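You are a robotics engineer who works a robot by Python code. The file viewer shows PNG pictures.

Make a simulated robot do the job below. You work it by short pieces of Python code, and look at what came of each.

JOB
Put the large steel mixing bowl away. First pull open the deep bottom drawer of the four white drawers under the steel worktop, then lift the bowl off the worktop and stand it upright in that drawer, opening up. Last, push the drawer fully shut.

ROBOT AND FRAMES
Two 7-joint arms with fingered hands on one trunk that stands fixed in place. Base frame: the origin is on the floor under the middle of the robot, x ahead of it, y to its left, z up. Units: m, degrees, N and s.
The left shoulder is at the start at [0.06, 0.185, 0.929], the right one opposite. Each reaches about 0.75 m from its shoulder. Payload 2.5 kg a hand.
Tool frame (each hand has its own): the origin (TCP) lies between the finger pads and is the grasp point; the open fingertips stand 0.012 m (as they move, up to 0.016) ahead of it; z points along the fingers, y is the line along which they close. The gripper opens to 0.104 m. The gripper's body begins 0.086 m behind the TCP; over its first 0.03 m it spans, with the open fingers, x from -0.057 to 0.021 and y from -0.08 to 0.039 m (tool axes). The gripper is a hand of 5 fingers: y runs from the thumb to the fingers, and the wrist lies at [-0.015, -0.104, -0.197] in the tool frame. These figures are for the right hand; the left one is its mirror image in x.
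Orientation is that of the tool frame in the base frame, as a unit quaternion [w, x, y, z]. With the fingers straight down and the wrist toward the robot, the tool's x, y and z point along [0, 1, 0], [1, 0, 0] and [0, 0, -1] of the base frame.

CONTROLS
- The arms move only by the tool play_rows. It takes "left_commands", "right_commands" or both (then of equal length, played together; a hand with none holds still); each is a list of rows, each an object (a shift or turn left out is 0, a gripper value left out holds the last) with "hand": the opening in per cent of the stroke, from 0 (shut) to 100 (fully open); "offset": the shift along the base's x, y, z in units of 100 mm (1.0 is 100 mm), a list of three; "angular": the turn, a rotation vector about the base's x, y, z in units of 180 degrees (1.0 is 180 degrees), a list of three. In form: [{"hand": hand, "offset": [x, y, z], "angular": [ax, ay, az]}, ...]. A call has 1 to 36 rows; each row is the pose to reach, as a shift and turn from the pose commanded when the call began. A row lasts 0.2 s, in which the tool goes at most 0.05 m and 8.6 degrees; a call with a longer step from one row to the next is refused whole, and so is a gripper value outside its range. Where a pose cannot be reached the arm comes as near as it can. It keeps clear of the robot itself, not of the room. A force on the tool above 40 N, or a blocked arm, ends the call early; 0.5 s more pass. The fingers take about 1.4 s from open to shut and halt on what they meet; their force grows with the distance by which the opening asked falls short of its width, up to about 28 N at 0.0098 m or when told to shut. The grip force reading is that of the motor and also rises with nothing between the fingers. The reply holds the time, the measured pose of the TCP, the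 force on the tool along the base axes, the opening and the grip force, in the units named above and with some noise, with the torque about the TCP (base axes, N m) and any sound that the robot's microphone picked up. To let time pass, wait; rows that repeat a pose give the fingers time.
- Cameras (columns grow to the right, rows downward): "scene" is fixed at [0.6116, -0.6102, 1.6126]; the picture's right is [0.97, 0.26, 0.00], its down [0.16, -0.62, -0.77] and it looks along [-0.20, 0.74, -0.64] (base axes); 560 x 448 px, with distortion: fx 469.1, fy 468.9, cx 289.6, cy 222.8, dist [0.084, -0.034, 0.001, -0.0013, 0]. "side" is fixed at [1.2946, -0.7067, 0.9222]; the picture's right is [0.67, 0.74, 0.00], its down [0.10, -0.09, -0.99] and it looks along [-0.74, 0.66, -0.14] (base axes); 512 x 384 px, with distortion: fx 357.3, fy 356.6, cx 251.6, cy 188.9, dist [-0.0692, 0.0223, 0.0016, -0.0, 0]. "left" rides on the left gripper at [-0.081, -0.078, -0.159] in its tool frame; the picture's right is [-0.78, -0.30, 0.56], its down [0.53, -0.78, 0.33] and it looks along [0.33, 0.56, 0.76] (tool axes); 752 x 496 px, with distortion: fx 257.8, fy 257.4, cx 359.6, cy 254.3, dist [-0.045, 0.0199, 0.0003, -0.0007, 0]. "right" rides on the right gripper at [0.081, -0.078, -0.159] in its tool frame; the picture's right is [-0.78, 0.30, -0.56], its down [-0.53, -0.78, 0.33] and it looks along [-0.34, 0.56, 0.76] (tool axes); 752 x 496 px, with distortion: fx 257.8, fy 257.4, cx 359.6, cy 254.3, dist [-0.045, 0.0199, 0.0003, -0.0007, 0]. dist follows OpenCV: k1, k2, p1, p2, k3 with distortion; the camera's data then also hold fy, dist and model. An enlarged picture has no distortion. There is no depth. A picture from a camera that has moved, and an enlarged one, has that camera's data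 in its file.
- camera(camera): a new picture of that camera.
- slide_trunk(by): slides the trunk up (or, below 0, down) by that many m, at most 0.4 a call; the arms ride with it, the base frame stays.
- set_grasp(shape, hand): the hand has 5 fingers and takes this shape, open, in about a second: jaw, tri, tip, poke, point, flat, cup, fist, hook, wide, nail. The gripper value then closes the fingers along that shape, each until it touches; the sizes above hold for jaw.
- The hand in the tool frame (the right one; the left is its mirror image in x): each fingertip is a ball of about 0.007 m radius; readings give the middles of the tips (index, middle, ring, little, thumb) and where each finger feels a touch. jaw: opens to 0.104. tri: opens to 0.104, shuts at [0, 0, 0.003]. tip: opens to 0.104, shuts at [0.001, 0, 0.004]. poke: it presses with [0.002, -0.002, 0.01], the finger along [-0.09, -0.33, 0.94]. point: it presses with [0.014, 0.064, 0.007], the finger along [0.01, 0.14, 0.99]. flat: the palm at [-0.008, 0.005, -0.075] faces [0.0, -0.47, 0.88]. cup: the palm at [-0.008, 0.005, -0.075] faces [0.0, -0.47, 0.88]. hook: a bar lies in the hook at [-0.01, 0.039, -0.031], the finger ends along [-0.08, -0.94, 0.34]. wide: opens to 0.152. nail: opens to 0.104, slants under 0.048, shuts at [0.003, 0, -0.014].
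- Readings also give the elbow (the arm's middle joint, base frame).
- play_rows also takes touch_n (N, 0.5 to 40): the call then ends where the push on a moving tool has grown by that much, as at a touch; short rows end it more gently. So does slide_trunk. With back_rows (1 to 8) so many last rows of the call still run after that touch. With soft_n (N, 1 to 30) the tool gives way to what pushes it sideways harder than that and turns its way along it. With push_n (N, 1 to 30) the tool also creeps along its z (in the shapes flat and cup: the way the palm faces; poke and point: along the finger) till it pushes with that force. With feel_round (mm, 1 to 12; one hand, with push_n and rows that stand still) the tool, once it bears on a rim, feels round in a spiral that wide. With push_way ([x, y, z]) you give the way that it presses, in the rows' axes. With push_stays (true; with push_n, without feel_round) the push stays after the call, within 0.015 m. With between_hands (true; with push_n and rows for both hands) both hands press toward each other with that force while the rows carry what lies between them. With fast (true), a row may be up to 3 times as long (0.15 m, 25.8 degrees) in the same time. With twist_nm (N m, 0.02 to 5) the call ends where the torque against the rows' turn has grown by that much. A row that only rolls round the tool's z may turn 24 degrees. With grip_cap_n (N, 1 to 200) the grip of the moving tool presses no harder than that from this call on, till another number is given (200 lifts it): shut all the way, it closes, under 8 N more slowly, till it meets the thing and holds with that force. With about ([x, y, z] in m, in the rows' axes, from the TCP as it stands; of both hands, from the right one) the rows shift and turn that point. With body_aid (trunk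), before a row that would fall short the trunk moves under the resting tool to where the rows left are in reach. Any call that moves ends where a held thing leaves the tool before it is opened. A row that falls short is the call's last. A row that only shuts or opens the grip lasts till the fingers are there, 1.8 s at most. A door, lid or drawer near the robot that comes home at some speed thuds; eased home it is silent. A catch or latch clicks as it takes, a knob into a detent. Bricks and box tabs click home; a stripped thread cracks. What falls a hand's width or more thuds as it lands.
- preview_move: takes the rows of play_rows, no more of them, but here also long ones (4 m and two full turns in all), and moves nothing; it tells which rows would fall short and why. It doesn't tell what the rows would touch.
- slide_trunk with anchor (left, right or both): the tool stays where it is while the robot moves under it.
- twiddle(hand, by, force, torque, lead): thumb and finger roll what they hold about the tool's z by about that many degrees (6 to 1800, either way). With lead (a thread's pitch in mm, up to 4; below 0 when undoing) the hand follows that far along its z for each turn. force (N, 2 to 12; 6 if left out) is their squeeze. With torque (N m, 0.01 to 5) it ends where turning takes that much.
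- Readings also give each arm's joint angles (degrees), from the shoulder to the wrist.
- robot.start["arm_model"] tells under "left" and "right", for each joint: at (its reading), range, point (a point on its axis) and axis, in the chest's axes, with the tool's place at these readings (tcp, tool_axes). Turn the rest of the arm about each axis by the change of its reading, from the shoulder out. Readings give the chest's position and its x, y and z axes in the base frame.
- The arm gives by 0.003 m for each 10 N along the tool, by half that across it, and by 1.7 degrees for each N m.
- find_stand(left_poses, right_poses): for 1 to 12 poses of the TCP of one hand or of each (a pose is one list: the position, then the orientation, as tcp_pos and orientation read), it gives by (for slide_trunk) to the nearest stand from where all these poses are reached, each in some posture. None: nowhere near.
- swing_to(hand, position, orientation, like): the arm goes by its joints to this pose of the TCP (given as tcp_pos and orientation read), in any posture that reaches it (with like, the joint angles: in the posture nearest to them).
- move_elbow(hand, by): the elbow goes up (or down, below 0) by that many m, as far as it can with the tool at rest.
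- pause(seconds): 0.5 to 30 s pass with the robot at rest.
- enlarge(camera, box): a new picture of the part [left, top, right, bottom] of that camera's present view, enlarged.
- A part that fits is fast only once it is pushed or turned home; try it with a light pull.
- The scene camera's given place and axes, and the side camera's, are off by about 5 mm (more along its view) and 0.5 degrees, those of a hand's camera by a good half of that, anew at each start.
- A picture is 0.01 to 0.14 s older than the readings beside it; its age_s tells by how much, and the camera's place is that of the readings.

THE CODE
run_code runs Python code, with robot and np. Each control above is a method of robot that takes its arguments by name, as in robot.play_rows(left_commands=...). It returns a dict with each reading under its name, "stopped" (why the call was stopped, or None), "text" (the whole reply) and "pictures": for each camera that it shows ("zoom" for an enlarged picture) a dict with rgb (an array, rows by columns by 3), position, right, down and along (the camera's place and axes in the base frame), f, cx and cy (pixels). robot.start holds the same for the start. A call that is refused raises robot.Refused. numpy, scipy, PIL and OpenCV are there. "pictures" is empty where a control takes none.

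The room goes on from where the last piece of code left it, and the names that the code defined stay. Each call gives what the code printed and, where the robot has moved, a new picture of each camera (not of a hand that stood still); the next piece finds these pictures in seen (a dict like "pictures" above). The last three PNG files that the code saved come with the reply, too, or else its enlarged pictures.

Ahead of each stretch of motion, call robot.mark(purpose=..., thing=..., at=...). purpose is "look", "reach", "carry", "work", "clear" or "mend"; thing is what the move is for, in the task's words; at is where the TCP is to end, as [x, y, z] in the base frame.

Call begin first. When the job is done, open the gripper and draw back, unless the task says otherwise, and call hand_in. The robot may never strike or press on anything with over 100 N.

Request:
begin()

```text
The code runs in /workdir/runs/start0.
clock: 0.0
left_tcp_pos: [0.3196, 0.393, 1.1176]
left_orientation: [0.0, 0.708, 0.707, 0.0]
left_force: [-0.1, 0.0, -0.2]
left_ft_torque: [0.0, -0.01, -0.03]
left_grip_width: 0.1032
left_grip_force: 0.0
left_shape: jaw
left_fingertips: [[-0.0061, 0.0583, 0.003], [0.0103, 0.0593, 0.0036], [0.0283, 0.0596, -0.0004], [0.0433, 0.0567, -0.019], [-0.0002, -0.0587, 0.0026]]
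left_joint angles: [-0.5, 125.9, 51.2, 62.3, 112.1, -108.6, 1.6]
left_elbow: [0.0764, 0.3972, 1.1005]
right_tcp_pos: [0.4562, 0.0074, 1.1158]
right_orientation: [-0.001, 0.707, 0.707, -0.001]
right_force: [0.1, 0.3, -0.1]
right_ft_torque: [-0.01, 0.0, 0.0]
right_grip_width: 0.1035
right_grip_force: 0.1
right_shape: jaw
right_fingertips: [[0.0058, 0.0583, 0.0026], [-0.0109, 0.0594, 0.0042], [-0.0276, 0.0587, -0.001], [-0.0433, 0.0572, -0.02], [0.0003, -0.0593, 0.0022]]
right_joint angles: [138.9, -4.1, -75.3, 34.0, -94.8, 107.4, -141.1]
right_elbow: [0.231, -0.1492, 1.1365]
trunk travel left (down, up): [-0.484, 0.366]
chest position: [0.003, 0.0016, 0.9289]
chest axes: [[1.0, 0.0, -0.0027], [0.0, 1.0, -0.0021], [0.0027, 0.0021, 1.0]]
at 0 s; pictures: scene, right, left, side
```

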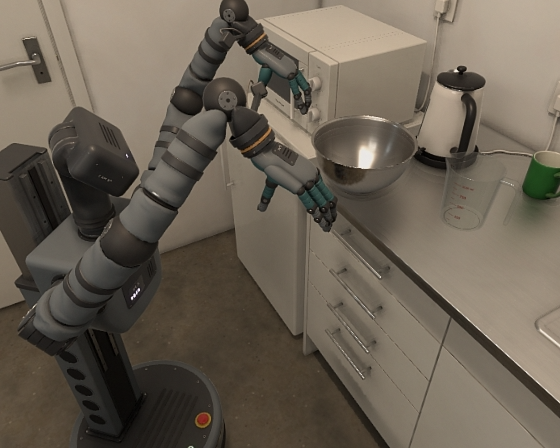

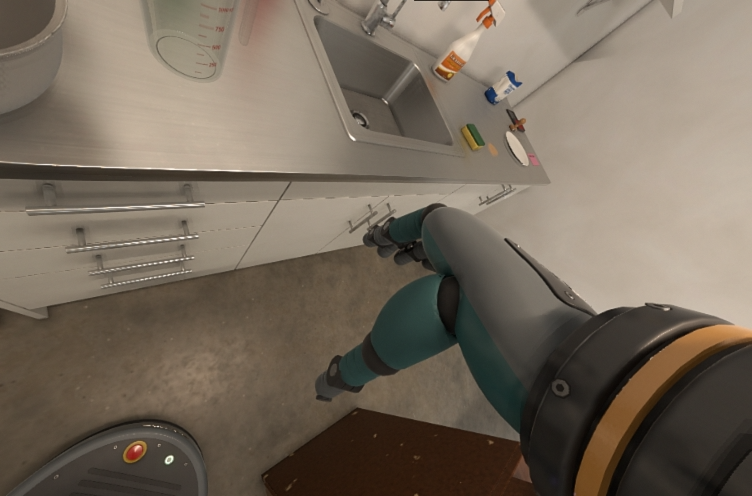

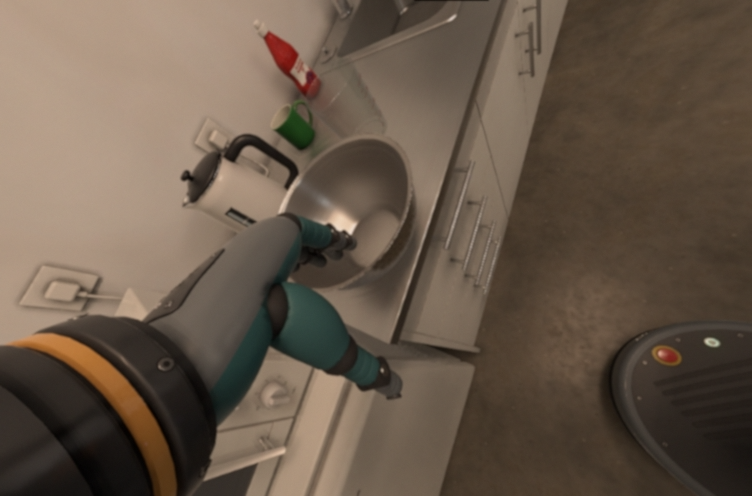

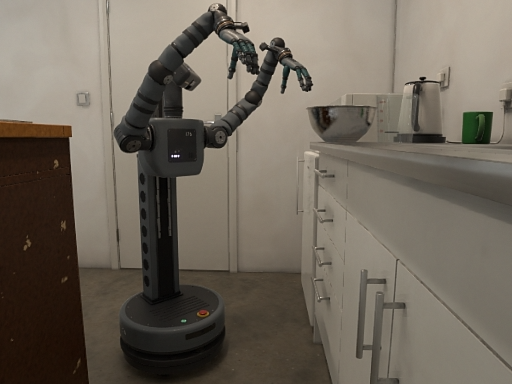

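```python
import json, numpy as np
from PIL import Image
print(robot.start.keys())
for k,v in robot.start.items():
    if k not in('pictures','text'): print(k, v)
for k,p in robot.start['pictures'].items():
    print(k,{a:(b if a!='rgb' else b.shape) for a,b in p.items()})
print([m for m in dir(robot) if not m.startswith('_')])
```

```text
dict_keys(['stopped', 'text', 'clock', 'left_tcp_pos', 'left_orientation', 'left_force', 'left_ft_torque', 'left_grip_width', 'left_grip_force', 'left_shape', 'left_fingertips', 'left_joint angles', 'left_elbow', 'right_tcp_pos', 'right_orientation', 'right_force', 'right_ft_torque', 'right_grip_width', 'right_grip_force', 'right_shape', 'right_fingertips', 'right_joint angles', 'right_elbow', 'trunk travel left (down, up)', 'chest position', 'chest axes', 'pictures', 'arm_model'])
stopped None
clock 0.0
left_tcp_pos [0.3196, 0.393, 1.1176]
left_orientation [0.0, 0.708, 0.707, 0.0]
left_force [-0.1, 0.0, -0.2]
left_ft_torque [0.0, -0.01, -0.03]
left_grip_width 0.1032
left_grip_force 0.0
left_shape jaw
left_fingertips [[-0.0061, 0.0583, 0.003], [0.0103, 0.0593, 0.0036], [0.0283, 0.0596, -0.0004], [0.0433, 0.0567, -0.019], [-0.0002, -0.0587, 0.0026]]
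left_joint angles [-0.5, 125.9, 51.2, 62.3, 112.1, -108.6, 1.6]
left_elbow [0.0764, 0.3972, 1.1005]
right_tcp_pos [0.4562, 0.0074, 1.1158]
right_orientation [-0.001, 0.707, 0.707, -0.001]
right_force [0.1, 0.3, -0.1]
right_ft_torque [-0.01, 0.0, 0.0]
right_grip_width 0.1035
right_grip_force 0.1
right_shape jaw
right_fingertips [[0.0058, 0.0583, 0.0026], [-0.0109, 0.0594, 0.0042], [-0.0276, 0.0587, -0.001], [-0.0433, 0.0572, -0.02], [0.0003, -0.0593, 0.0022]]
right_joint angles [138.9, -4.1, -75.3, 34.0, -94.8, 107.4, -141.1]
right_elbow [0.231, -0.1492, 1.1365]
trunk travel left (down, up) [-0.484, 0.366]
chest position [0.003, 0.0016, 0.9289]
chest axes [[1.0, 0.0, -0.0027], [0.0, 1.0, -0.0021], [0.0027, 0.0021, 1.0]]
arm_model {'left': {'at': [-0.52, 125.91, 51.21, 62.33, 112.06, -108.65, 1.57], 'range': [[-66.0, 170.0], [-23.0, 147.0], [-147.0, 147.0], [2.0, 144.0], [-164.0, 164.0], [-115.0, 115.0], [-172.0, 172.0]], 'point': [[0.0575, 0.1229, 0.0004], [0.0575, 0.1831, 0.0005], [0.0578, 0.2486, 0.0481], [0.0711, 0.3922, 0.1718], [0.111, 0.4083, 0.244], [0.2081, 0.4031, 0.3875], [0.2414, 0.4032, 0.3438]], 'axis': [[0.0, -1.0, -0.0021], [1.0, 0.0, -0.0064], [-0.0037, -0.8087, -0.5882], [0.7762, 0.3685, -0.5116], [-0.5601, 0.0304, -0.8279], [-0.0232, -0.9995, -0.0209], [-0.6056, -0.0026, 0.7958]], 'slides': [False, False, False, False, False, False, False], 'tcp': [0.3135, 0.3888, 0.1907], 'tool_axes': [[0.0013, 1.0, 0.0043], [1.0, -0.0014, 0.0047], [0.0047, 0.0043, -1.0]]}, 'right': {'at': [138.86, -4.11, -75.34, 33.97, -94.77, 107.4, -141.05], 'range': [[-66.0, 170.0], [-23.0, 147.0], [-147.0, 147.0], [2.0, 144.0], [-164.0, 164.0], [-115.0, 115.0], [-172.0, 172.0]], 'point': [[0.0575, -0.1267, -0.0001], [0.0575, -0.1869, -0.0003], [0.1105, -0.1813, 0.0607], [0.2294, -0.1487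, 0.2054], [0.2741, -0.1152, 0.2681], [0.3452, -0.0117, 0.3876], [0.3785, -0.0116, 0.3438]], 'axis': [[0.0, -1.0, -0.0021], [0.7549, 0.0014, -0.6558], [0.6542, 0.07, 0.7531], [-0.7185, -0.2538, 0.6476], [0.4103, 0.5972, 0.6892], [-0.5, 0.7794, -0.3776], [0.605, 0.0024, -0.7962]], 'slides': [False, False, False, False, False, False, False], 'tcp': [0.4505, 0.0039, 0.1909], 'tool_axes': [[0.0007, 1.0, 0.0035], [1.0, -0.0007, 0.004], [0.004, 0.0035, -1.0]]}}
scene {'position': array([ 0.6116, -0.6102,  1.6126]), 'right': array([0.9665, 0.2568, 0.    ]), 'down': array([ 0.1638, -0.6164, -0.7702]), 'along': array([-0.1978,  0.7444, -0.6378]), 'f': 469.1, 'cx': 289.6, 'cy': 222.8, 'fy': 468.9, 'dist': array([ 0.084 , -0.034 ,  0.001 , -0.0013,  0.    ]), 'model': 'radial', 'age_s': 0.021, 'rgb': (448, 560, 3)}
right {'position': array([0.3797, 0.0901, 1.2759]), 'right': array([ 0.2955, -0.7761,  0.5571]), 'down': array([-0.7777, -0.5341, -0.3316]), 'along': array([ 0.5549, -0.3353, -0.7614]), 'f': 257.8, 'cx': 359.6, 'cy': 254.3, 'fy': 257.4, 'dist': array([-0.045 ,  0.0199,  0.0003, -0.0007,  0.    ]), 'model': 'radial', 'age_s': 0.033, 'rgb': (496, 752, 3)}
left {'position': array([0.2403, 0.3122, 1.2758]), 'right': array([-0.2975, -0.776 , -0.556 ]), 'down': array([-0.777 ,  0.5353, -0.3313]), 'along': array([ 0.5548,  0.3334, -0.7623]), 'f': 257.8, 'cx': 359.6, 'cy': 254.3, 'fy': 257.4, 'dist': array([-0.045 ,  0.0199,  0.0003, -0.0007,  0.    ]), 'model': 'radial', 'age_s': 0.049, 'rgb': (496, 752, 3)}
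side {'position': array([ 1.2946, -0.7067,  0.9222]), 'right': array([0.669 , 0.7433, 0.    ]), 'down': array([ 0.1046, -0.0941, -0.9901]), 'along': array([-0.7359,  0.6623, -0.1407]), 'f': 357.3, 'cx': 251.6, 'cy': 188.9, 'fy': 356.6, 'dist': array([-0.0692,  0.0223,  0.0016, -0.    ,  0.    ]), 'model': 'radial', 'age_s': 0.022, 'rgb': (384, 512, 3)}
['Refused', 'start']
at 0 s; pictures: none, as the robot has not moved
```

```python
import cv2
S0=robot.start['pictures']
def ray(p,uv):
    uv=np.array(uv,float).reshape(-1,1,2)
    K=np.array([[p['f'],0,p['cx']],[0,p.get('fy',p['f']),p['cy']],[0,0,1]])
    d=np.array(p['dist'],float) if p.get('dist') is not None else np.zeros(5)
    xy=cv2.undistortPointsIter(uv,K,d,None,None,(3,100,1e-9)).reshape(-1,2)
    R=np.array([p['right'],p['down'],p['along']]).T
    r=(R@np.c_[xy,np.ones(len(xy))].T).T
    r/=np.linalg.norm(r,axis=1)[:,None]
    return r[0] if len(r)==1 else r
def proj(p,X):
    X=np.array(X,float).reshape(-1,3)
    K=np.array([[p['f'],0,p['cx']],[0,p.get('fy',p['f']),p['cy']],[0,0,1]])
    d=np.array(p['dist'],float) if p.get('dist') is not None else np.zeros(5)
    R=np.array([p['right'],p['down'],p['along']])
    c=(R@(X-p['position']).T).T
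    uv,_=cv2.projectPoints(c,np.zeros(3),np.zeros(3),K,d)
    return uv.reshape(-1,2)
def tri(*obs):
    A=np.zeros((3,3));b=np.zeros(3)
    for p,uv in obs:
        r=ray(p,uv);M=np.eye(3)-np.outer(r,r);A+=M;b+=M@p['position']
    X=np.linalg.solve(A,b)
    res=[np.linalg.norm(np.cross(X-p['position'],ray(p,uv))) for p,uv in obs]
    return X.round(4),np.round(res,4)
def onz(p,uv,z):
    r=ray(p,uv);return p['position']+r*(z-p['position'][2])/r[2]
Z={}
def zoom(name,cam,box,save=True):
    r=robot.enlarge(camera=cam,box=box)
    p=r['pictures']['zoom'];Z[name]=p
    if save: Image.fromarray(p['rgb']).save(name+'.png')
    print(name,{a:(b if a!='rgb' else b.shape) for a,b in p.items()})
    return p
zoom('sc_h','scene',[280,220,460,400])
zoom('sd_h','side',[270,130,400,340])
zoom('r_h','right',[0,150,260,330])
```

```text
sc_h {'position': array([ 0.6116, -0.6102,  1.6126]), 'right': array([0.9665, 0.2568, 0.    ]), 'down': array([ 0.1638, -0.6164, -0.7702]), 'along': array([-0.1978,  0.7444, -0.6378]), 'f': 1174.1, 'cx': 80.6, 'cy': 7.0, 'age_s': 0.021, 'rgb': (445, 560, 3)}
sd_h {'position': array([ 1.2946, -0.7067,  0.9222]), 'right': array([0.669 , 0.7433, 0.    ]), 'down': array([ 0.1046, -0.0941, -0.9901]), 'along': array([-0.7359,  0.6623, -0.1407]), 'f': 639.9, 'cx': 103.7, 'cy': 107.3, 'age_s': 0.022, 'rgb': (384, 512, 3)}
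r_h {'position': array([0.3797, 0.0901, 1.2759]), 'right': array([ 0.2955, -0.7761,  0.5571]), 'down': array([-0.7777, -0.5341, -0.3316]), 'along': array([ 0.5549, -0.3353, -0.7614]), 'f': 693.9, 'cx': 998.6, 'cy': 288.2, 'age_s': 0.033, 'rgb': (497, 752, 3)}
at 0 s; pictures: sc_h.png, sd_h.png, r_h.png
```

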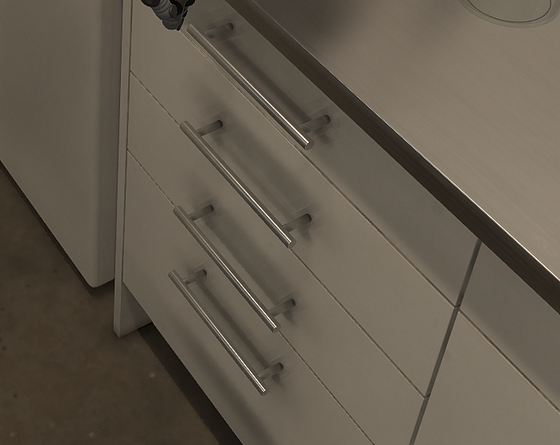

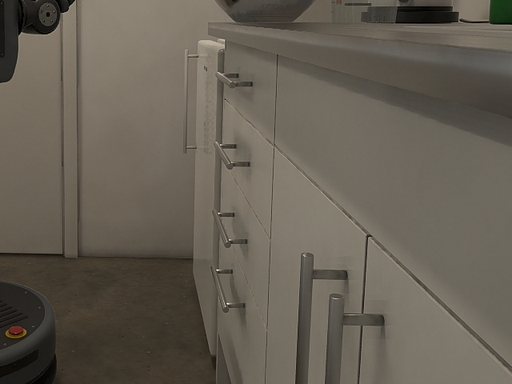

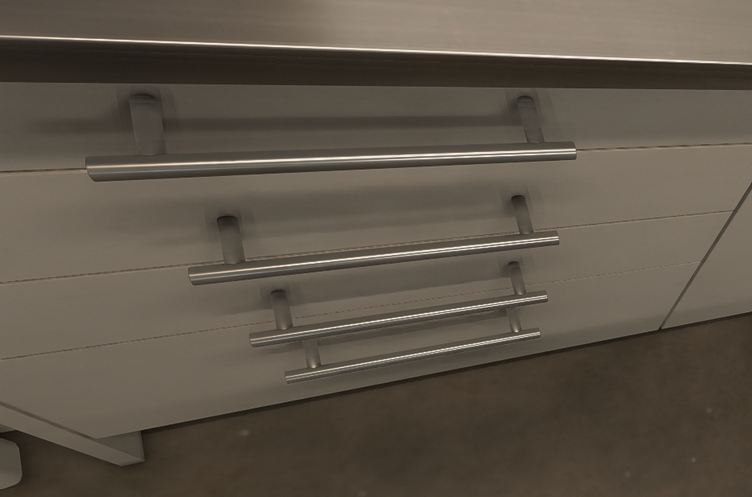

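```python
sc,sd,rh=Z['sc_h'],Z['sd_h'],Z['r_h']
H={ '1far':((190,28),(218,74),(88,169)),'1near':((308,146),(231,83),(576,150)),
'2far':((184,125),(216,144),(190,276)),'2near':((291,244),(230,166),(558,237)),
'3far':((177,209),(215,211),(251,340)),'3near':((275,329),(228,244),(547,296)),
'4far':((172,273),(213,268),(286,377)),'4near':((263,392),(226,309),(540,333))}
for k,(a,b,c) in H.items():
    print(k,tri((sc,a),(sd,b),(rh,c)),tri((sc,a),(rh,c)))
zoom('l_h','left',[400,130,540,380])
zoom('sc_b','scene',[295,100,435,212])
zoom('sd_b','side',[290,80,400,162])
```

```text
1far (array([0.4796, 0.3413, 0.8023]), array([0.0063, 0.0031, 0.0041])) (array([0.4803, 0.353 , 0.7858]), array([0.0024, 0.0024]))
1near (array([0.6209, 0.1971, 0.8045]), array([0.0056, 0.0032, 0.0039])) (array([0.6235, 0.2018, 0.7945]), array([0.0028, 0.0028]))
2far (array([0.4801, 0.3409, 0.6563]), array([0.0064, 0.0031, 0.0044])) (array([0.481 , 0.353 , 0.6362]), array([0.0009, 0.0009]))
2near (array([0.6213, 0.1989, 0.6569]), array([0.0052, 0.0032, 0.003 ])) (array([0.6233, 0.2029, 0.6458]), array([0.0018, 0.0018]))
3far (array([0.4802, 0.3407, 0.5118]), array([0.0067, 0.0039, 0.004 ])) (array([0.4805, 0.3512, 0.4899]), array([0.0005, 0.0005]))
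3near (array([0.6205, 0.1983, 0.5123]), array([0.0063, 0.0044, 0.003 ])) (array([0.6224, 0.2023, 0.4976]), array([0.0016, 0.0016]))
4far (array([0.4797, 0.3408, 0.3859]), array([0.0065, 0.0033, 0.0041])) (array([0.4803, 0.351 , 0.363 ]), array([0.0002, 0.0002]))
4near (array([0.6197, 0.1981, 0.3881]), array([0.0064, 0.0047, 0.0028])) (array([0.6213, 0.2018, 0.3721]), array([0.0015, 0.0015]))
l_h {'position': array([0.2403, 0.3122, 1.2758]), 'right': array([-0.2975, -0.776 , -0.556 ]), 'down': array([-0.777 ,  0.5353, -0.3313]), 'along': array([ 0.5548,  0.3334, -0.7623]), 'f': 499.6, 'cx': 157.5, 'cy': 247.2, 'age_s': 0.049, 'rgb': (497, 752, 3)}
sc_b {'position': array([ 0.6116, -0.6102,  1.6126]), 'right': array([0.9665, 0.2568, 0.    ]), 'down': array([ 0.1638, -0.6164, -0.7702]), 'along': array([-0.1978,  0.7444, -0.6378]), 'f': 1873.9, 'cx': -19.4, 'cy': 488.4, 'age_s': 0.021, 'rgb': (445, 560, 3)}
sd_b {'position': array([ 1.2946, -0.7067,  0.9222]), 'right': array([0.669 , 0.7433, 0.    ]), 'down': array([ 0.1046, -0.0941, -0.9901]), 'along': array([-0.7359,  0.6623, -0.1407]), 'f': 1623.2, 'cx': -174.9, 'cy': 506.1, 'age_s': 0.022, 'rgb': (384, 512, 3)}
at 0 s; pictures: l_h.png, sc_b.png, sd_b.png
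```

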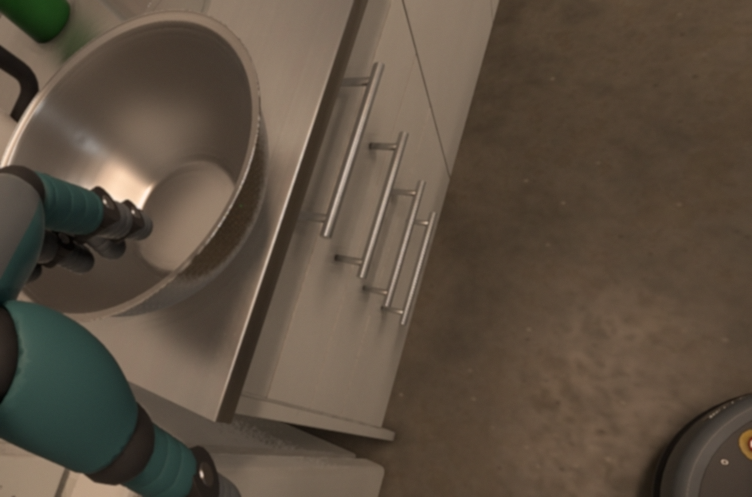

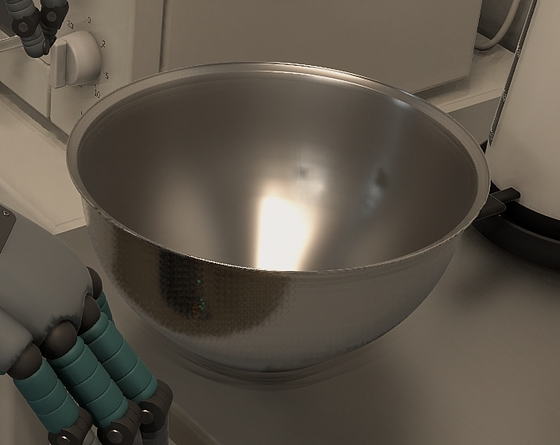

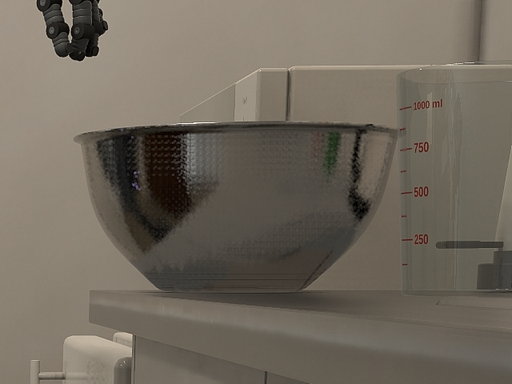

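```python
zoom('sd_base','side',[100,260,260,384])
zoom('sc_base','scene',[60,320,260,448])
zoom('sc_low','scene',[280,270,480,448])
```

```text
sd_base {'position': array([ 1.2946, -0.7067,  0.9222]), 'right': array([0.669 , 0.7433, 0.    ]), 'down': array([ 0.1046, -0.0941, -0.9901]), 'along': array([-0.7359,  0.6623, -0.1407]), 'f': 1061.3, 'cx': 474.7, 'cy': -212.1, 'age_s': 0.022, 'rgb': (384, 512, 3)}
sc_base {'position': array([ 0.6116, -0.6102,  1.6126]), 'right': array([0.9665, 0.2568, 0.    ]), 'down': array([ 0.1638, -0.6164, -0.7702]), 'along': array([-0.1978,  0.7444, -0.6378]), 'f': 1343.6, 'cx': 642.9, 'cy': -199.9, 'age_s': 0.021, 'rgb': (445, 560, 3)}
sc_low {'position': array([ 0.6116, -0.6102,  1.6126]), 'right': array([0.9665, 0.2568, 0.    ]), 'down': array([ 0.1638, -0.6164, -0.7702]), 'along': array([-0.1978,  0.7444, -0.6378]), 'f': 1196.8, 'cx': 52.2, 'cy': -118.9, 'age_s': 0.021, 'rgb': (445, 560, 3)}
at 0 s; pictures: sd_base.png, sc_base.png, sc_low.png
```

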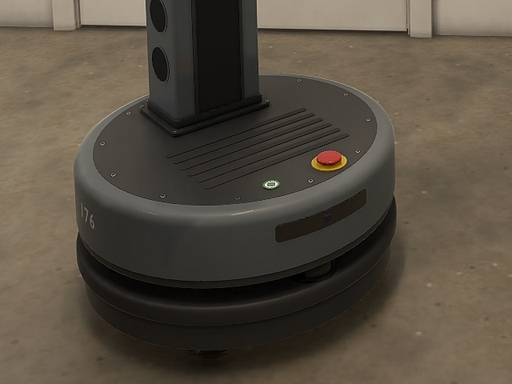

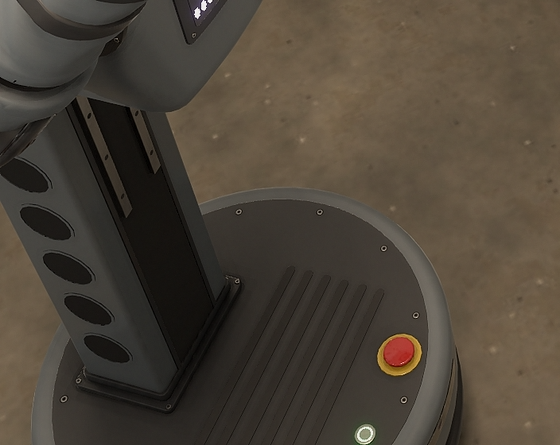

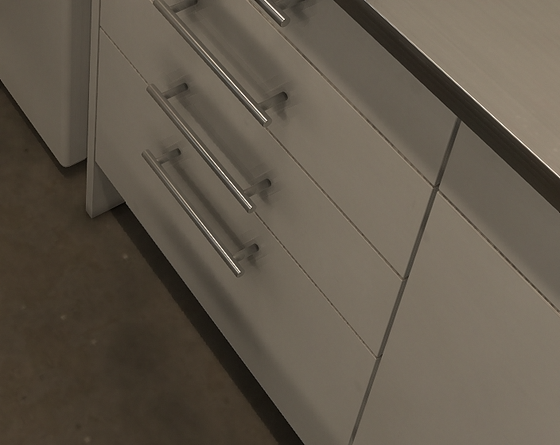

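```python
zoom('r_base','right',[0,380,240,496])
zoom('l_base','left',[580,300,752,496])
zoom('r_low','right',[0,170,320,340])
```

```text
r_base {'position': array([0.3797, 0.0901, 1.2759]), 'right': array([ 0.2955, -0.7761,  0.5571]), 'down': array([-0.7777, -0.5341, -0.3316]), 'along': array([ 0.5549, -0.3353, -0.7614]), 'f': 814.0, 'cx': 1135.3, 'cy': -329.2, 'age_s': 0.033, 'rgb': (497, 752, 3)}
l_base {'position': array([0.2403, 0.3122, 1.2758]), 'right': array([-0.2975, -0.776 , -0.556 ]), 'down': array([-0.777 ,  0.5353, -0.3313]), 'along': array([ 0.5548,  0.3334, -0.7623]), 'f': 636.4, 'cx': -225.3, 'cy': -112.5, 'age_s': 0.049, 'rgb': (497, 752, 3)}
r_low {'position': array([0.3797, 0.0901, 1.2759]), 'right': array([ 0.2955, -0.7761,  0.5571]), 'down': array([-0.7777, -0.5341, -0.3316]), 'along': array([ 0.5549, -0.3353, -0.7614]), 'f': 600.4, 'cx': 844.3, 'cy': 247.0, 'age_s': 0.033, 'rgb': (497, 752, 3)}
at 0 s; pictures: r_base.png, l_base.png, r_low.png
```

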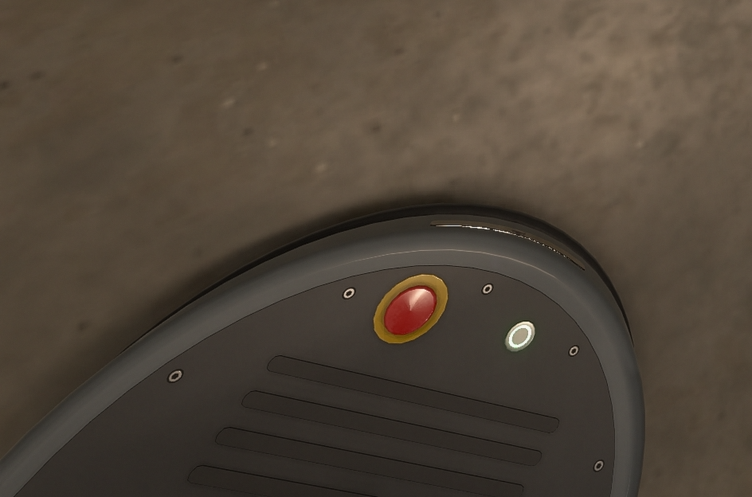

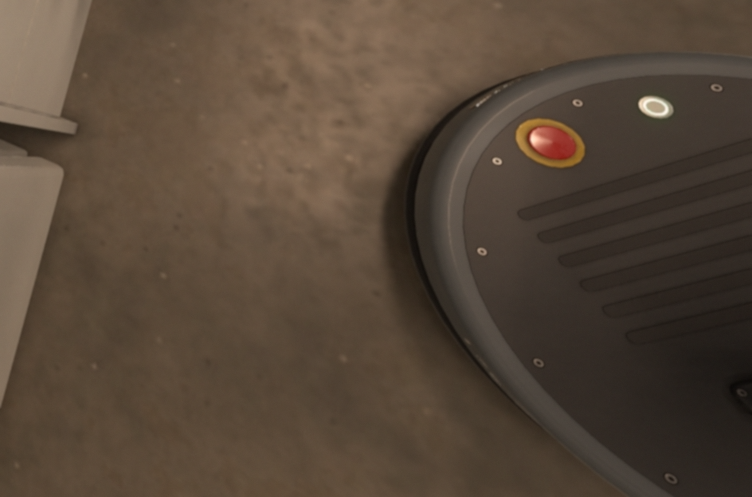

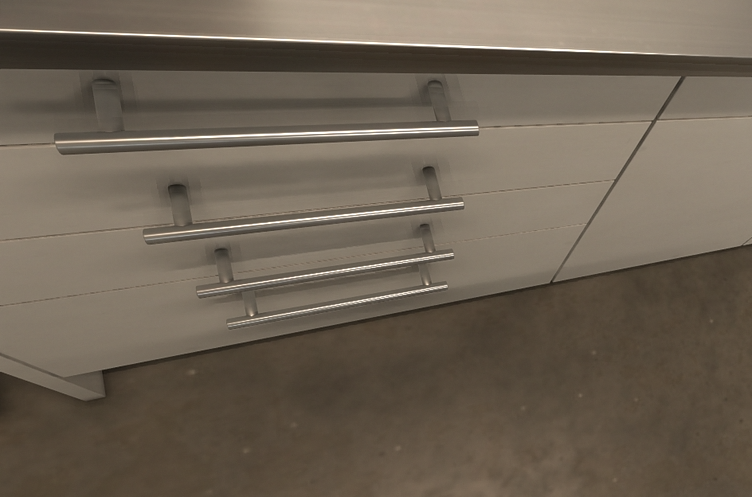

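```python
from scipy.optimize import least_squares
from scipy.spatial.transform import Rotation as Rot
camof=lambda n:{'sc':'scene','sd':'side','r':'right','l':'left'}[n.split('_')[0]]
cams=['scene','side','right','left']
# cabinet frame: origin O (bar middle xy), yaw psi: u along front (to the near/right), n out of the face
def cab(par,u,n,z):
    ox,oy,psi=par[:3]
    U=np.array([np.cos(psi),np.sin(psi),0]);N=np.array([np.sin(psi),-np.cos(psi),0])
    return np.array([ox,oy,0])+u*U+n*N+np.array([0,0,z])
names=['ox','oy','psi','hl','z1','z2','z3','z4','nf','ur','s12','s23','s34','zb','R','zs','ul','nl','pl','bx','by','gx','gy']
x0=dict(ox=.55,oy=.272,psi=-0.79,hl=.1,z1=.8,z2=.65,z3=.5,z4=.38,nf=-.035,ur=.28,s12=.73,s23=.58,s34=.44,zb=.12,R=.19,zs=.25,ul=-.28,nl=-.035,pl=.08,bx=0,by=0,gx=.15,gy=-.03)
lh={'1far':(326,236),'1near':(379,64),'2far':(362,277),'2near':(404,132),'3far':(385,308),'3near':(421,181),'4far':(403,324),'4near':(433,212)}
def model(P):
    par=[P['ox'],P['oy'],P['psi']];o=[]
    for k,(a,b,c) in H.items():
        X=cab(par,P['hl']*(1 if 'near' in k else -1),0,P['z'+k[0]])
        o+=[('sc_h',a,X),('sd_h',b,X),('r_h',c,X),('l_h',lh[k],X)]
    f=lambda u,z:cab(par,u,P['nf'],z)
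    o+=[('sc_h',(457,307),f(P['ur'],P['s12'])),('r_low',(654,121),f(P['ur'],P['s12'])),('sd_h',(274,147),f(P['ur'],P['s12']))]
    o+=[('sc_h',(426,397),f(P['ur'],P['s23'])),('r_low',(615,180),f(P['ur'],P['s23']))]
    o+=[('sc_low',(378,357),f(P['ur'],P['s34'])),('r_low',(586,223),f(P['ur'],P['s34']))]
    o+=[('r_low',(552,283),f(P['ur'],P['zb'])),('l_h',(449,176),f(P['ur'],P['zb']))]
    X=cab(par,P['ul'],P['nl'],0)
    o+=[('sc_low',(91,218),X),('r_low',(87,401),X),('l_h',(394,434),X)]
    for z,a,b in [('z1',(229,26),(146,101)),('z2',(219,123),(229,220)),('z3',(210,208),(279,292)),('z4',(203,272),None)]:
        o+=[('sc_h',a,f(-P['pl'],P[z]))]
        if b:o+=[('r_h',b,f(-P['pl'],P[z]))]
    for z,a,b in [('z1',(326,119),(525,101)),('z2',(308,217),(518,199)),('z3',(292,302),(515,265)),('z4',(279,366),None)]:
        o+=[('sc_h',a,f(P['pl'],P[z]))]
        if b:o+=[('r_h',b,f(P['pl'],P[z]))]
    return o
free={'A':[('sc_base',(404,400)),('r_base',(487,289)),('l_base',(577,103)),('sd_base',(310,181))],
'B':[('sc_base',(416,315)),('r_base',(349,293)),('l_base',(497,161)),('sd_base',(358,152))],
'C':[('sc_base',(384,248)),('r_base',(176,376)),('l_base',(482,251)),('sd_base',(368,120))],
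'D':[('sc_base',(320,212)),('l_base',(538,362)),('sd_base',(346,95))],
'G':[('sc_base',(365,434)),('r_base',(520,336)),('l_base',(656,107)),('sd_base',(271,184))],
'E':[('r_base',(574,351)),('l_base',(717,88)),('sd_base',(238,199))],
'F':[('r_base',(599,466)),('sd_base',(163,196))]}
for k,v in free.items(): print(k,tri(*[(Z[n],uv) for n,uv in v]))
def corr(p,c):
    q=dict(p);R=Rot.from_rotvec(c[3:]).as_matrix()
    q['position']=p['position']+c[:3]
    for k in('right','down','along'):q[k]=R@p[k]
    return q
names=names[:14]+['ul','nl','pl']
fk=list(free)
def unpack(x):
    P=dict(zip(names,x));n=len(names)
    C={c:x[n+6*i:n+6*i+6] for i,c in enumerate(cams)}
    F=x[n+24:].reshape(-1,3)
    return P,C,F
def res(x):
    P,C,F=unpack(x);r=[]
    obs=model(P)
    for k,X in zip(fk,F): obs+=[(n,uv,X) for n,uv in free[k]]
    for n,uv,X in obs:
        r+=list((proj(corr(Z[n],C[camof(n)]),X)[0]-uv)/1.2)
    for c in cams:
        s=1 if c in('scene','side') else .6
        r+=list(C[c][:3]/(.004*s))+list(C[c][3:]/np.radians(.35*s))
    r+=list((F[:,2]-F[:,2].mean())/.001)
    return np.array(r)
x=np.r_[[x0[n] for n in names],np.zeros(24),np.concatenate([tri(*[(Z[n],uv) for n,uv in free[k]])[0] for k in fk])]
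sol=least_squares(res,x,loss='soft_l1')
P,C,F=unpack(sol.x)
print({k:round(v,4) for k,v in P.items()},np.degrees(P['psi']))
for c in cams:print(c,(C[c][:3]*1000).round(1),np.degrees(C[c][3:]).round(2))
print(F.round(4),np.hypot(F[:,0],F[:,1]).round(4),np.degrees(np.arctan2(F[:,1],F[:,0])).round(1))
print(np.sqrt(np.mean(sol.fun**2)),np.abs(sol.fun).max())
```

```text
A (array([ 0.1852, -0.0006,  0.216 ]), array([0.0075, 0.003 , 0.0013, 0.0046]))
B (array([0.1607, 0.0929, 0.2155]), array([0.0071, 0.0032, 0.0011, 0.0047]))
C (array([0.0927, 0.1609, 0.2165]), array([0.0072, 0.0035, 0.0009, 0.0042]))
D (array([0.0017, 0.1853, 0.2171]), array([0.0064, 0.0029, 0.0047]))
G (array([ 0.1612, -0.0456,  0.2188]), array([0.0074, 0.0028, 0.0014, 0.0051]))
E (array([ 0.1592, -0.0914,  0.2194]), array([0.002 , 0.0009, 0.0029]))
F (array([ 0.0909, -0.159 ,  0.2204]), array([0.0025, 0.0025]))
{'ox': np.float64(0.5502), 'oy': np.float64(0.2723), 'psi': np.float64(-0.7858), 'hl': np.float64(0.1001), 'z1': np.float64(0.8057), 'z2': np.float64(0.6607), 'z3': np.float64(0.5157), 'z4': np.float64(0.3918), 'nf': np.float64(-0.0368), 'ur': np.float64(0.2747), 's12': np.float64(0.7343), 's23': np.float64(0.5909), 's34': np.float64(0.4472), 'zb': np.float64(0.1641), 'ul': np.float64(-0.2893), 'nl': np.float64(-0.0389), 'pl': np.float64(0.0798)} -45.02189222705917
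scene [ 0.3  1.8 -0.3] [0.38 0.1  0.01]
side [-0.5 -0.2  0.3] [-0.04  0.12 -0.08]
right [-1.3  0.  -1.3] [ 0.05 -0.27 -0.01]
left [ 1.4 -0.5  2.7] [ 0.09 -0.1   0.07]
[[ 0.188   0.0024  0.2236]
 [ 0.1637  0.0952  0.2236]
 [ 0.096   0.1629  0.2239]
 [ 0.0036  0.1884  0.224 ]
 [ 0.1638 -0.0427  0.2246]
 [ 0.1629 -0.0907  0.2237]
 [ 0.0949 -0.1584  0.2241]] [0.1881 0.1893 0.1891 0.1884 0.1692 0.1864 0.1846] [  0.7  30.2  59.5  88.9 -14.6 -29.1 -59.1]
0.8040345904563738 4.343614120776162
at 0 s; pictures: none, as the robot has not moved
```

```python
par=[P['ox'],P['oy'],P['psi']]
U=np.array([np.cos(P['psi']),np.sin(P['psi']),0]);N=np.array([np.sin(P['psi']),-np.cos(P['psi']),0]);O=np.array([P['ox'],P['oy'],0]);EZ=np.array([0,0,1.])
W=lambda u,n,z:O+u*U+n*N+z*EZ
def toC(X):
    X=np.array(X,float)-O;return np.stack([X@U,X@N,X@EZ],-1).round(4)
CZ=lambda n:corr(Z[n],C[camof(n)])
rim={'sc_b':[(66,157),(75,122),(110,92),(180,69),(260,62),(340,69),(420,95),(470,132),(490,178),(480,212),(440,245),(380,265),(300,273),(220,264),(150,242),(95,208),(73,183)],
'l_h':[(170,12),(215,22),(248,55),(261,110),(253,170),(222,232),(180,274),(130,306),(90,316),(2,160),(35,95),(80,50),(125,22)],
'sd_b':[(74,139),(160,125),(250,122),(340,124),(398,130)]}
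th=np.linspace(0,2*np.pi,1441)
def circ(c,r,z):return np.c_[c[0]+r*np.cos(th),c[1]+r*np.sin(th),np.full_like(th,z)]
def rr(x):
    r=[]
    for n,pts in rim.items():
        uv=proj(CZ(n),circ(x[:2],x[2],x[3]))
        for q in pts:r.append(np.linalg.norm(uv-q,axis=1).min())
    return r
s=least_squares(rr,[.53,.45,.13,1.02],loss='soft_l1',diff_step=1e-3);print(s.x,np.round(s.fun,1));B=s.x
print('bowl cab',toC([B[0],B[1],B[3]]))
# bowl profile from side view
p=CZ('sd_b')
def prof(uv):
    r=ray(p,uv);d=np.array([B[0],B[1]])-p['position'][:2];t=d@r[:2]/(r[:2]@r[:2]);X=p['position']+t*r
    return round(np.linalg.norm(X[:2]-B[:2]),4),round(X[2],4)
for uv in[(74,139),(81,146),(85,175),(95,210),(112,242),(135,268),(160,289),(302,289),(335,262),(365,228),(385,188),(394,150)]:print(uv,prof(uv))
print('worktop corner',toC(tri((CZ('sd_b'),(90,291)),(CZ('l_h'),(217,420)))[0]),toC(tri((CZ('sd_b'),(90,322)),(CZ('l_h'),(232,422)))[0]))
for n,pts,z in[('l_base',[(415,215),(430,290),(465,345),(520,405)],.2),('l_base',[(406,215),(420,280),(440,320)],.1),('r_base',[(250,262),(340,228),(430,214)],.2),('r_base',[(240,250),(350,215),(440,205)],.1)]:
    print(n,[round(np.linalg.norm(onz(CZ(n),q,z)[:2]),3) for q in pts])
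print('robot',toC([0,0,0]))
zoom('sc_top','scene',[290,40,560,256]);zoom('sd_top','side',[290,50,512,216]);zoom('sd_rob','side',[90,0,330,200])
```

```text
[0.52342258 0.43894131 0.1311888  1.03293896] [1.2 0.7 0.9 0.2 0.4 2.3 3.  1.6 0.4 0.2 0.4 0.3 0.4 0.5 1.3 1.6 0.5 1.
 1.2 0.8 2.8 5.7 5.5 0.4 3.  7.3 2.6 0.3 0.8 0.2 1.  2.1 1.4 0.3 1.7]
bowl cab [-0.1368 -0.0988  1.0329]
(74, 139) (np.float64(0.1315), np.float64(1.0342))
(81, 146) (np.float64(0.1257), np.float64(1.0286))
(85, 175) (np.float64(0.122), np.float64(1.0052))
(95, 210) (np.float64(0.1133), np.float64(0.9769))
(112, 242) (np.float64(0.0989), np.float64(0.9508))
(135, 268) (np.float64(0.0797), np.float64(0.9295))
(160, 289) (np.float64(0.059), np.float64(0.9123))
(302, 289) (np.float64(0.0537), np.float64(0.9123))
(335, 262) (np.float64(0.0784), np.float64(0.9337))
(365, 228) (np.float64(0.1001), np.float64(0.9604))
(385, 188) (np.float64(0.1138), np.float64(0.9913))
(394, 150) (np.float64(0.1192), np.float64(1.0205))
worktop corner [-0.2947  0.0012  0.9091] [-2.947e-01  5.000e-04  8.809e-01]
l_base [np.float64(0.235), np.float64(0.236), np.float64(0.231), np.float64(0.225)]
l_base [np.float64(0.228), np.float64(0.229), np.float64(0.23)]
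r_base [np.float64(0.236), np.float64(0.237), np.float64(0.235)]
r_base [np.float64(0.242), np.float64(0.234), np.float64(0.228)]
robot [-0.1962  0.5817  0.    ]
sc_top {'position': array([ 0.6116, -0.6102,  1.6126]), 'right': array([0.9665, 0.2568, 0.    ]), 'down': array([ 0.1638, -0.6164, -0.7702]), 'along': array([-0.1978,  0.7444, -0.6378]), 'f': 975.6, 'cx': 4.2, 'cy': 376.2, 'age_s': 0.021, 'rgb': (445, 560, 3)}
sd_top {'position': array([ 1.2946, -0.7067,  0.9222]), 'right': array([0.669 , 0.7433, 0.    ]), 'down': array([ 0.1046, -0.0941, -0.9901]), 'along': array([-0.7359,  0.6623, -0.1407]), 'f': 785.3, 'cx': -84.5, 'cy': 321.3, 'age_s': 0.022, 'rgb': (384, 512, 3)}
sd_rob {'position': array([ 1.2946, -0.7067,  0.9222]), 'right': array([0.669 , 0.7433, 0.    ]), 'down': array([ 0.1046, -0.0941, -0.9901]), 'along': array([-0.7359,  0.6623, -0.1407]), 'f': 663.0, 'cx': 336.2, 'cy': 363.2, 'age_s': 0.022, 'rgb': (384, 512, 3)}
at 0 s; pictures: sc_top.png, sd_top.png, sd_rob.png
```

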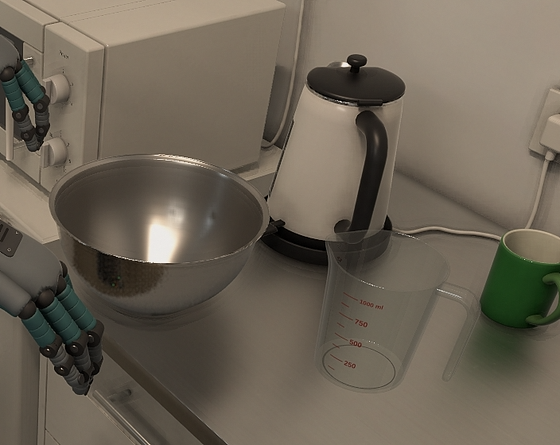

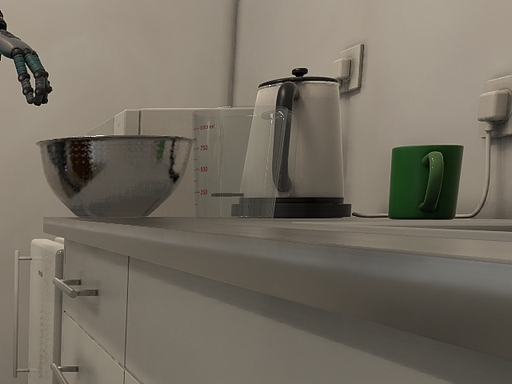

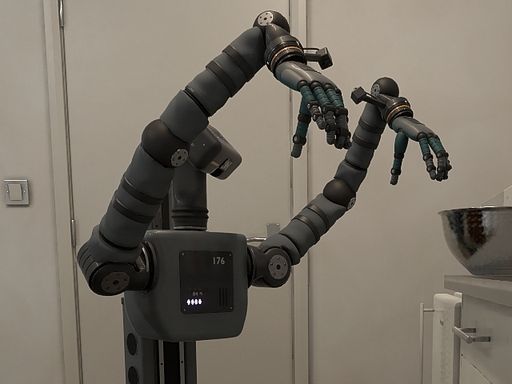

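```python
S={k:corr(S0[k],C[k]) for k in cams}
for uv in[(357,408),(262,477)]:
    X=onz(S['right'],uv,0);print('brown floor',X.round(3),toC(X))
for uv in [(520,452),(530,482),(505,480)]:
    X=onz(S['right'],uv,0.93);print('brown top?',X.round(3),toC(X))
print(tri((S['side'],(71,127)),(S['right'],(521,455))))
# jug, kettle, microwave
X=onz(CZ('sc_top'),(360,368),.912);print('jug',X.round(3),toC(X))
X,e=tri((CZ('sc_top'),(357,60)),(CZ('sd_top'),(300,71)));print('kettle knob',X,toC(X),e)
X,e=tri((CZ('sc_top'),(104,52)),(CZ('sd_b'),(262,69)));print('microwave corner',X,toC(X),e)
print('shoulder balls', tri((S['side'],(133,139)),(S['scene'],(45,325))))
AM=robot.start['arm_model']
def fk_all(side,q,chest=np.array([0.003,0.0016,0.9289])):
    m=AM[side];R=np.eye(3);t=np.zeros(3);pts=[];ax=[]
    for i in range(7):
        a=np.array(m['axis'][i]);a=a/np.linalg.norm(a);p=np.array(m['point'][i])
        pts.append(R@p+t);ax.append(R@a)
        Ri=Rot.from_rotvec(a*np.radians(q[i]-m['at'][i])).as_matrix()
        t=R@(p-Ri@p)+t;R=R@Ri
    T=np.array(m['tool_axes']).T
    return np.array(pts)+chest,np.array(ax),R@np.array(m['tcp'])+t+chest,R@T
for s_ in('left','right'):
    pts,ax,tcp,Rt=fk_all(s_,robot.start[s_+'_joint angles']);print(tcp.round(4),pts[[1,3,5]].round(3),(Rt.T@(pts[5]-tcp)).round(3))
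    pts,ax,tcp,Rt=fk_all(s_,np.zeros(7));print('zero',tcp.round(3),pts[[1,3,5]].round(3),ax.round(2),Rt.round(2))
r=robot.preview_move(right_commands=[{'offset':[0,0,-3]},{'offset':[0,1,-6]}]);print(r)
zoom('r_brown','right',[240,380,560,496]);zoom('sc_hand','scene',[220,100,360,240]);zoom('sd_hand','side',[210,10,320,100])
```

```text
brown floor [ 0.491 -0.766  0.   ] [0.693  0.7755 0.    ]
brown floor [ 0.136 -0.418  0.   ] [0.1951 0.781  0.    ]
brown top? [ 0.448 -0.557  0.93 ] [0.514  0.6585 0.93  ]
brown top? [ 0.405 -0.587  0.93 ] [0.5057 0.7104 0.93  ]
brown top? [ 0.392 -0.501  0.93 ] [0.4354 0.6582 0.93  ]
(array([ 0.4368, -0.48  ,  0.9606]), array([0.0105, 0.0105]))
jug [0.782 0.34  0.912] [ 0.1162 -0.2115  0.912 ]
kettle knob [0.7295 0.6528 1.1485] [-0.1424 -0.3958  1.1485] [0.0014 0.0014]
microwave corner [0.4068 0.6573 1.1211] [-0.3736 -0.1707  1.1211] [0.0075 0.0075]
shoulder balls (array([ 0.0454, -0.172 ,  0.921 ]), array([0.0128, 0.0128]))
[0.3166 0.3904 1.1198] [[0.061 0.185 0.929]
 [0.074 0.394 1.101]
 [0.211 0.405 1.316]] [ 0.015 -0.104 -0.197]
zero [0.027 0.171 0.184] [[0.061 0.185 0.929]
 [0.081 0.185 0.66 ]
 [0.062 0.186 0.405]] [[ 0. -1. -0.]
 [ 1. -0.  0.]
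 [-0. -0.  1.]
 [-0. -1. -0.]
 [-0. -0.  1.]
 [ 0. -1. -0.]
 [-0. -0.  1.]] [[-0.   0.8 -0.6]
 [ 1.   0.   0. ]
 [ 0.  -0.6 -0.8]]
[0.4533 0.0055 1.1202] [[ 0.061 -0.185  0.929]
 [ 0.232 -0.147  1.134]
 [ 0.348 -0.01   1.317]] [-0.015 -0.105 -0.197]
zero [ 0.027 -0.169  0.183] [[ 0.06  -0.185  0.929]
 [ 0.081 -0.185  0.659]
 [ 0.062 -0.184  0.404]] [[ 0. -1. -0.]
 [-1.  0. -0.]
 [ 0.  0. -1.]
 [ 0. -1. -0.]
 [ 0.  0. -1.]
 [-0. -1. -0.]
 [ 0.  0. -1.]] [[ 0.   0.8 -0.6]
 [ 1.   0.   0. ]
 [ 0.  -0.6 -0.8]]
{'stopped': None, 'text': 'every row is in reach\nright fingertips at the last pose, as now bent (base frame): [[0.513, 0.113, 0.514], [0.514, 0.096, 0.513], [0.514, 0.079, 0.517], [0.512, 0.064, 0.536], [0.396, 0.107, 0.515]]', 'every row is in reach': '', 'right fingertips at the last pose, as now bent (base frame)': [[0.513, 0.113, 0.514], [0.514, 0.096, 0.513], [0.514, 0.079, 0.517], [0.512, 0.064, 0.536], [0.396, 0.107, 0.515]], 'pictures': {}}
r_brown {'position': array([0.3797, 0.0901, 1.2759]), 'right': array([ 0.2955, -0.7761,  0.5571]), 'down': array([-0.7777, -0.5341, -0.3316]), 'along': array([ 0.5549, -0.3353, -0.7614]), 'f': 590.4, 'cx': 280.1, 'cy': -102.3, 'age_s': 0.033, 'rgb': (497, 752, 3)}
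sc_hand {'position': array([ 0.6116, -0.6102,  1.6126]), 'right': array([0.9665, 0.2568, 0.    ]), 'down': array([ 0.1638, -0.6164, -0.7702]), 'along': array([-0.1978,  0.7444, -0.6378]), 'f': 1497.8, 'cx': 278.5, 'cy': 390.4, 'age_s': 0.021, 'rgb': (445, 560, 3)}
sd_hand {'position': array([ 1.2946, -0.7067,  0.9222]), 'right': array([0.669 , 0.7433, 0.    ]), 'down': array([ 0.1046, -0.0941, -0.9901]), 'along': array([-0.7359,  0.6623, -0.1407]), 'f': 1466.6, 'cx': 199.7, 'cy': 751.7, 'age_s': 0.022, 'rgb': (384, 512, 3)}
at 0 s; pictures: scene, side, r_brown.png, sc_hand.png, sd_hand.png
```

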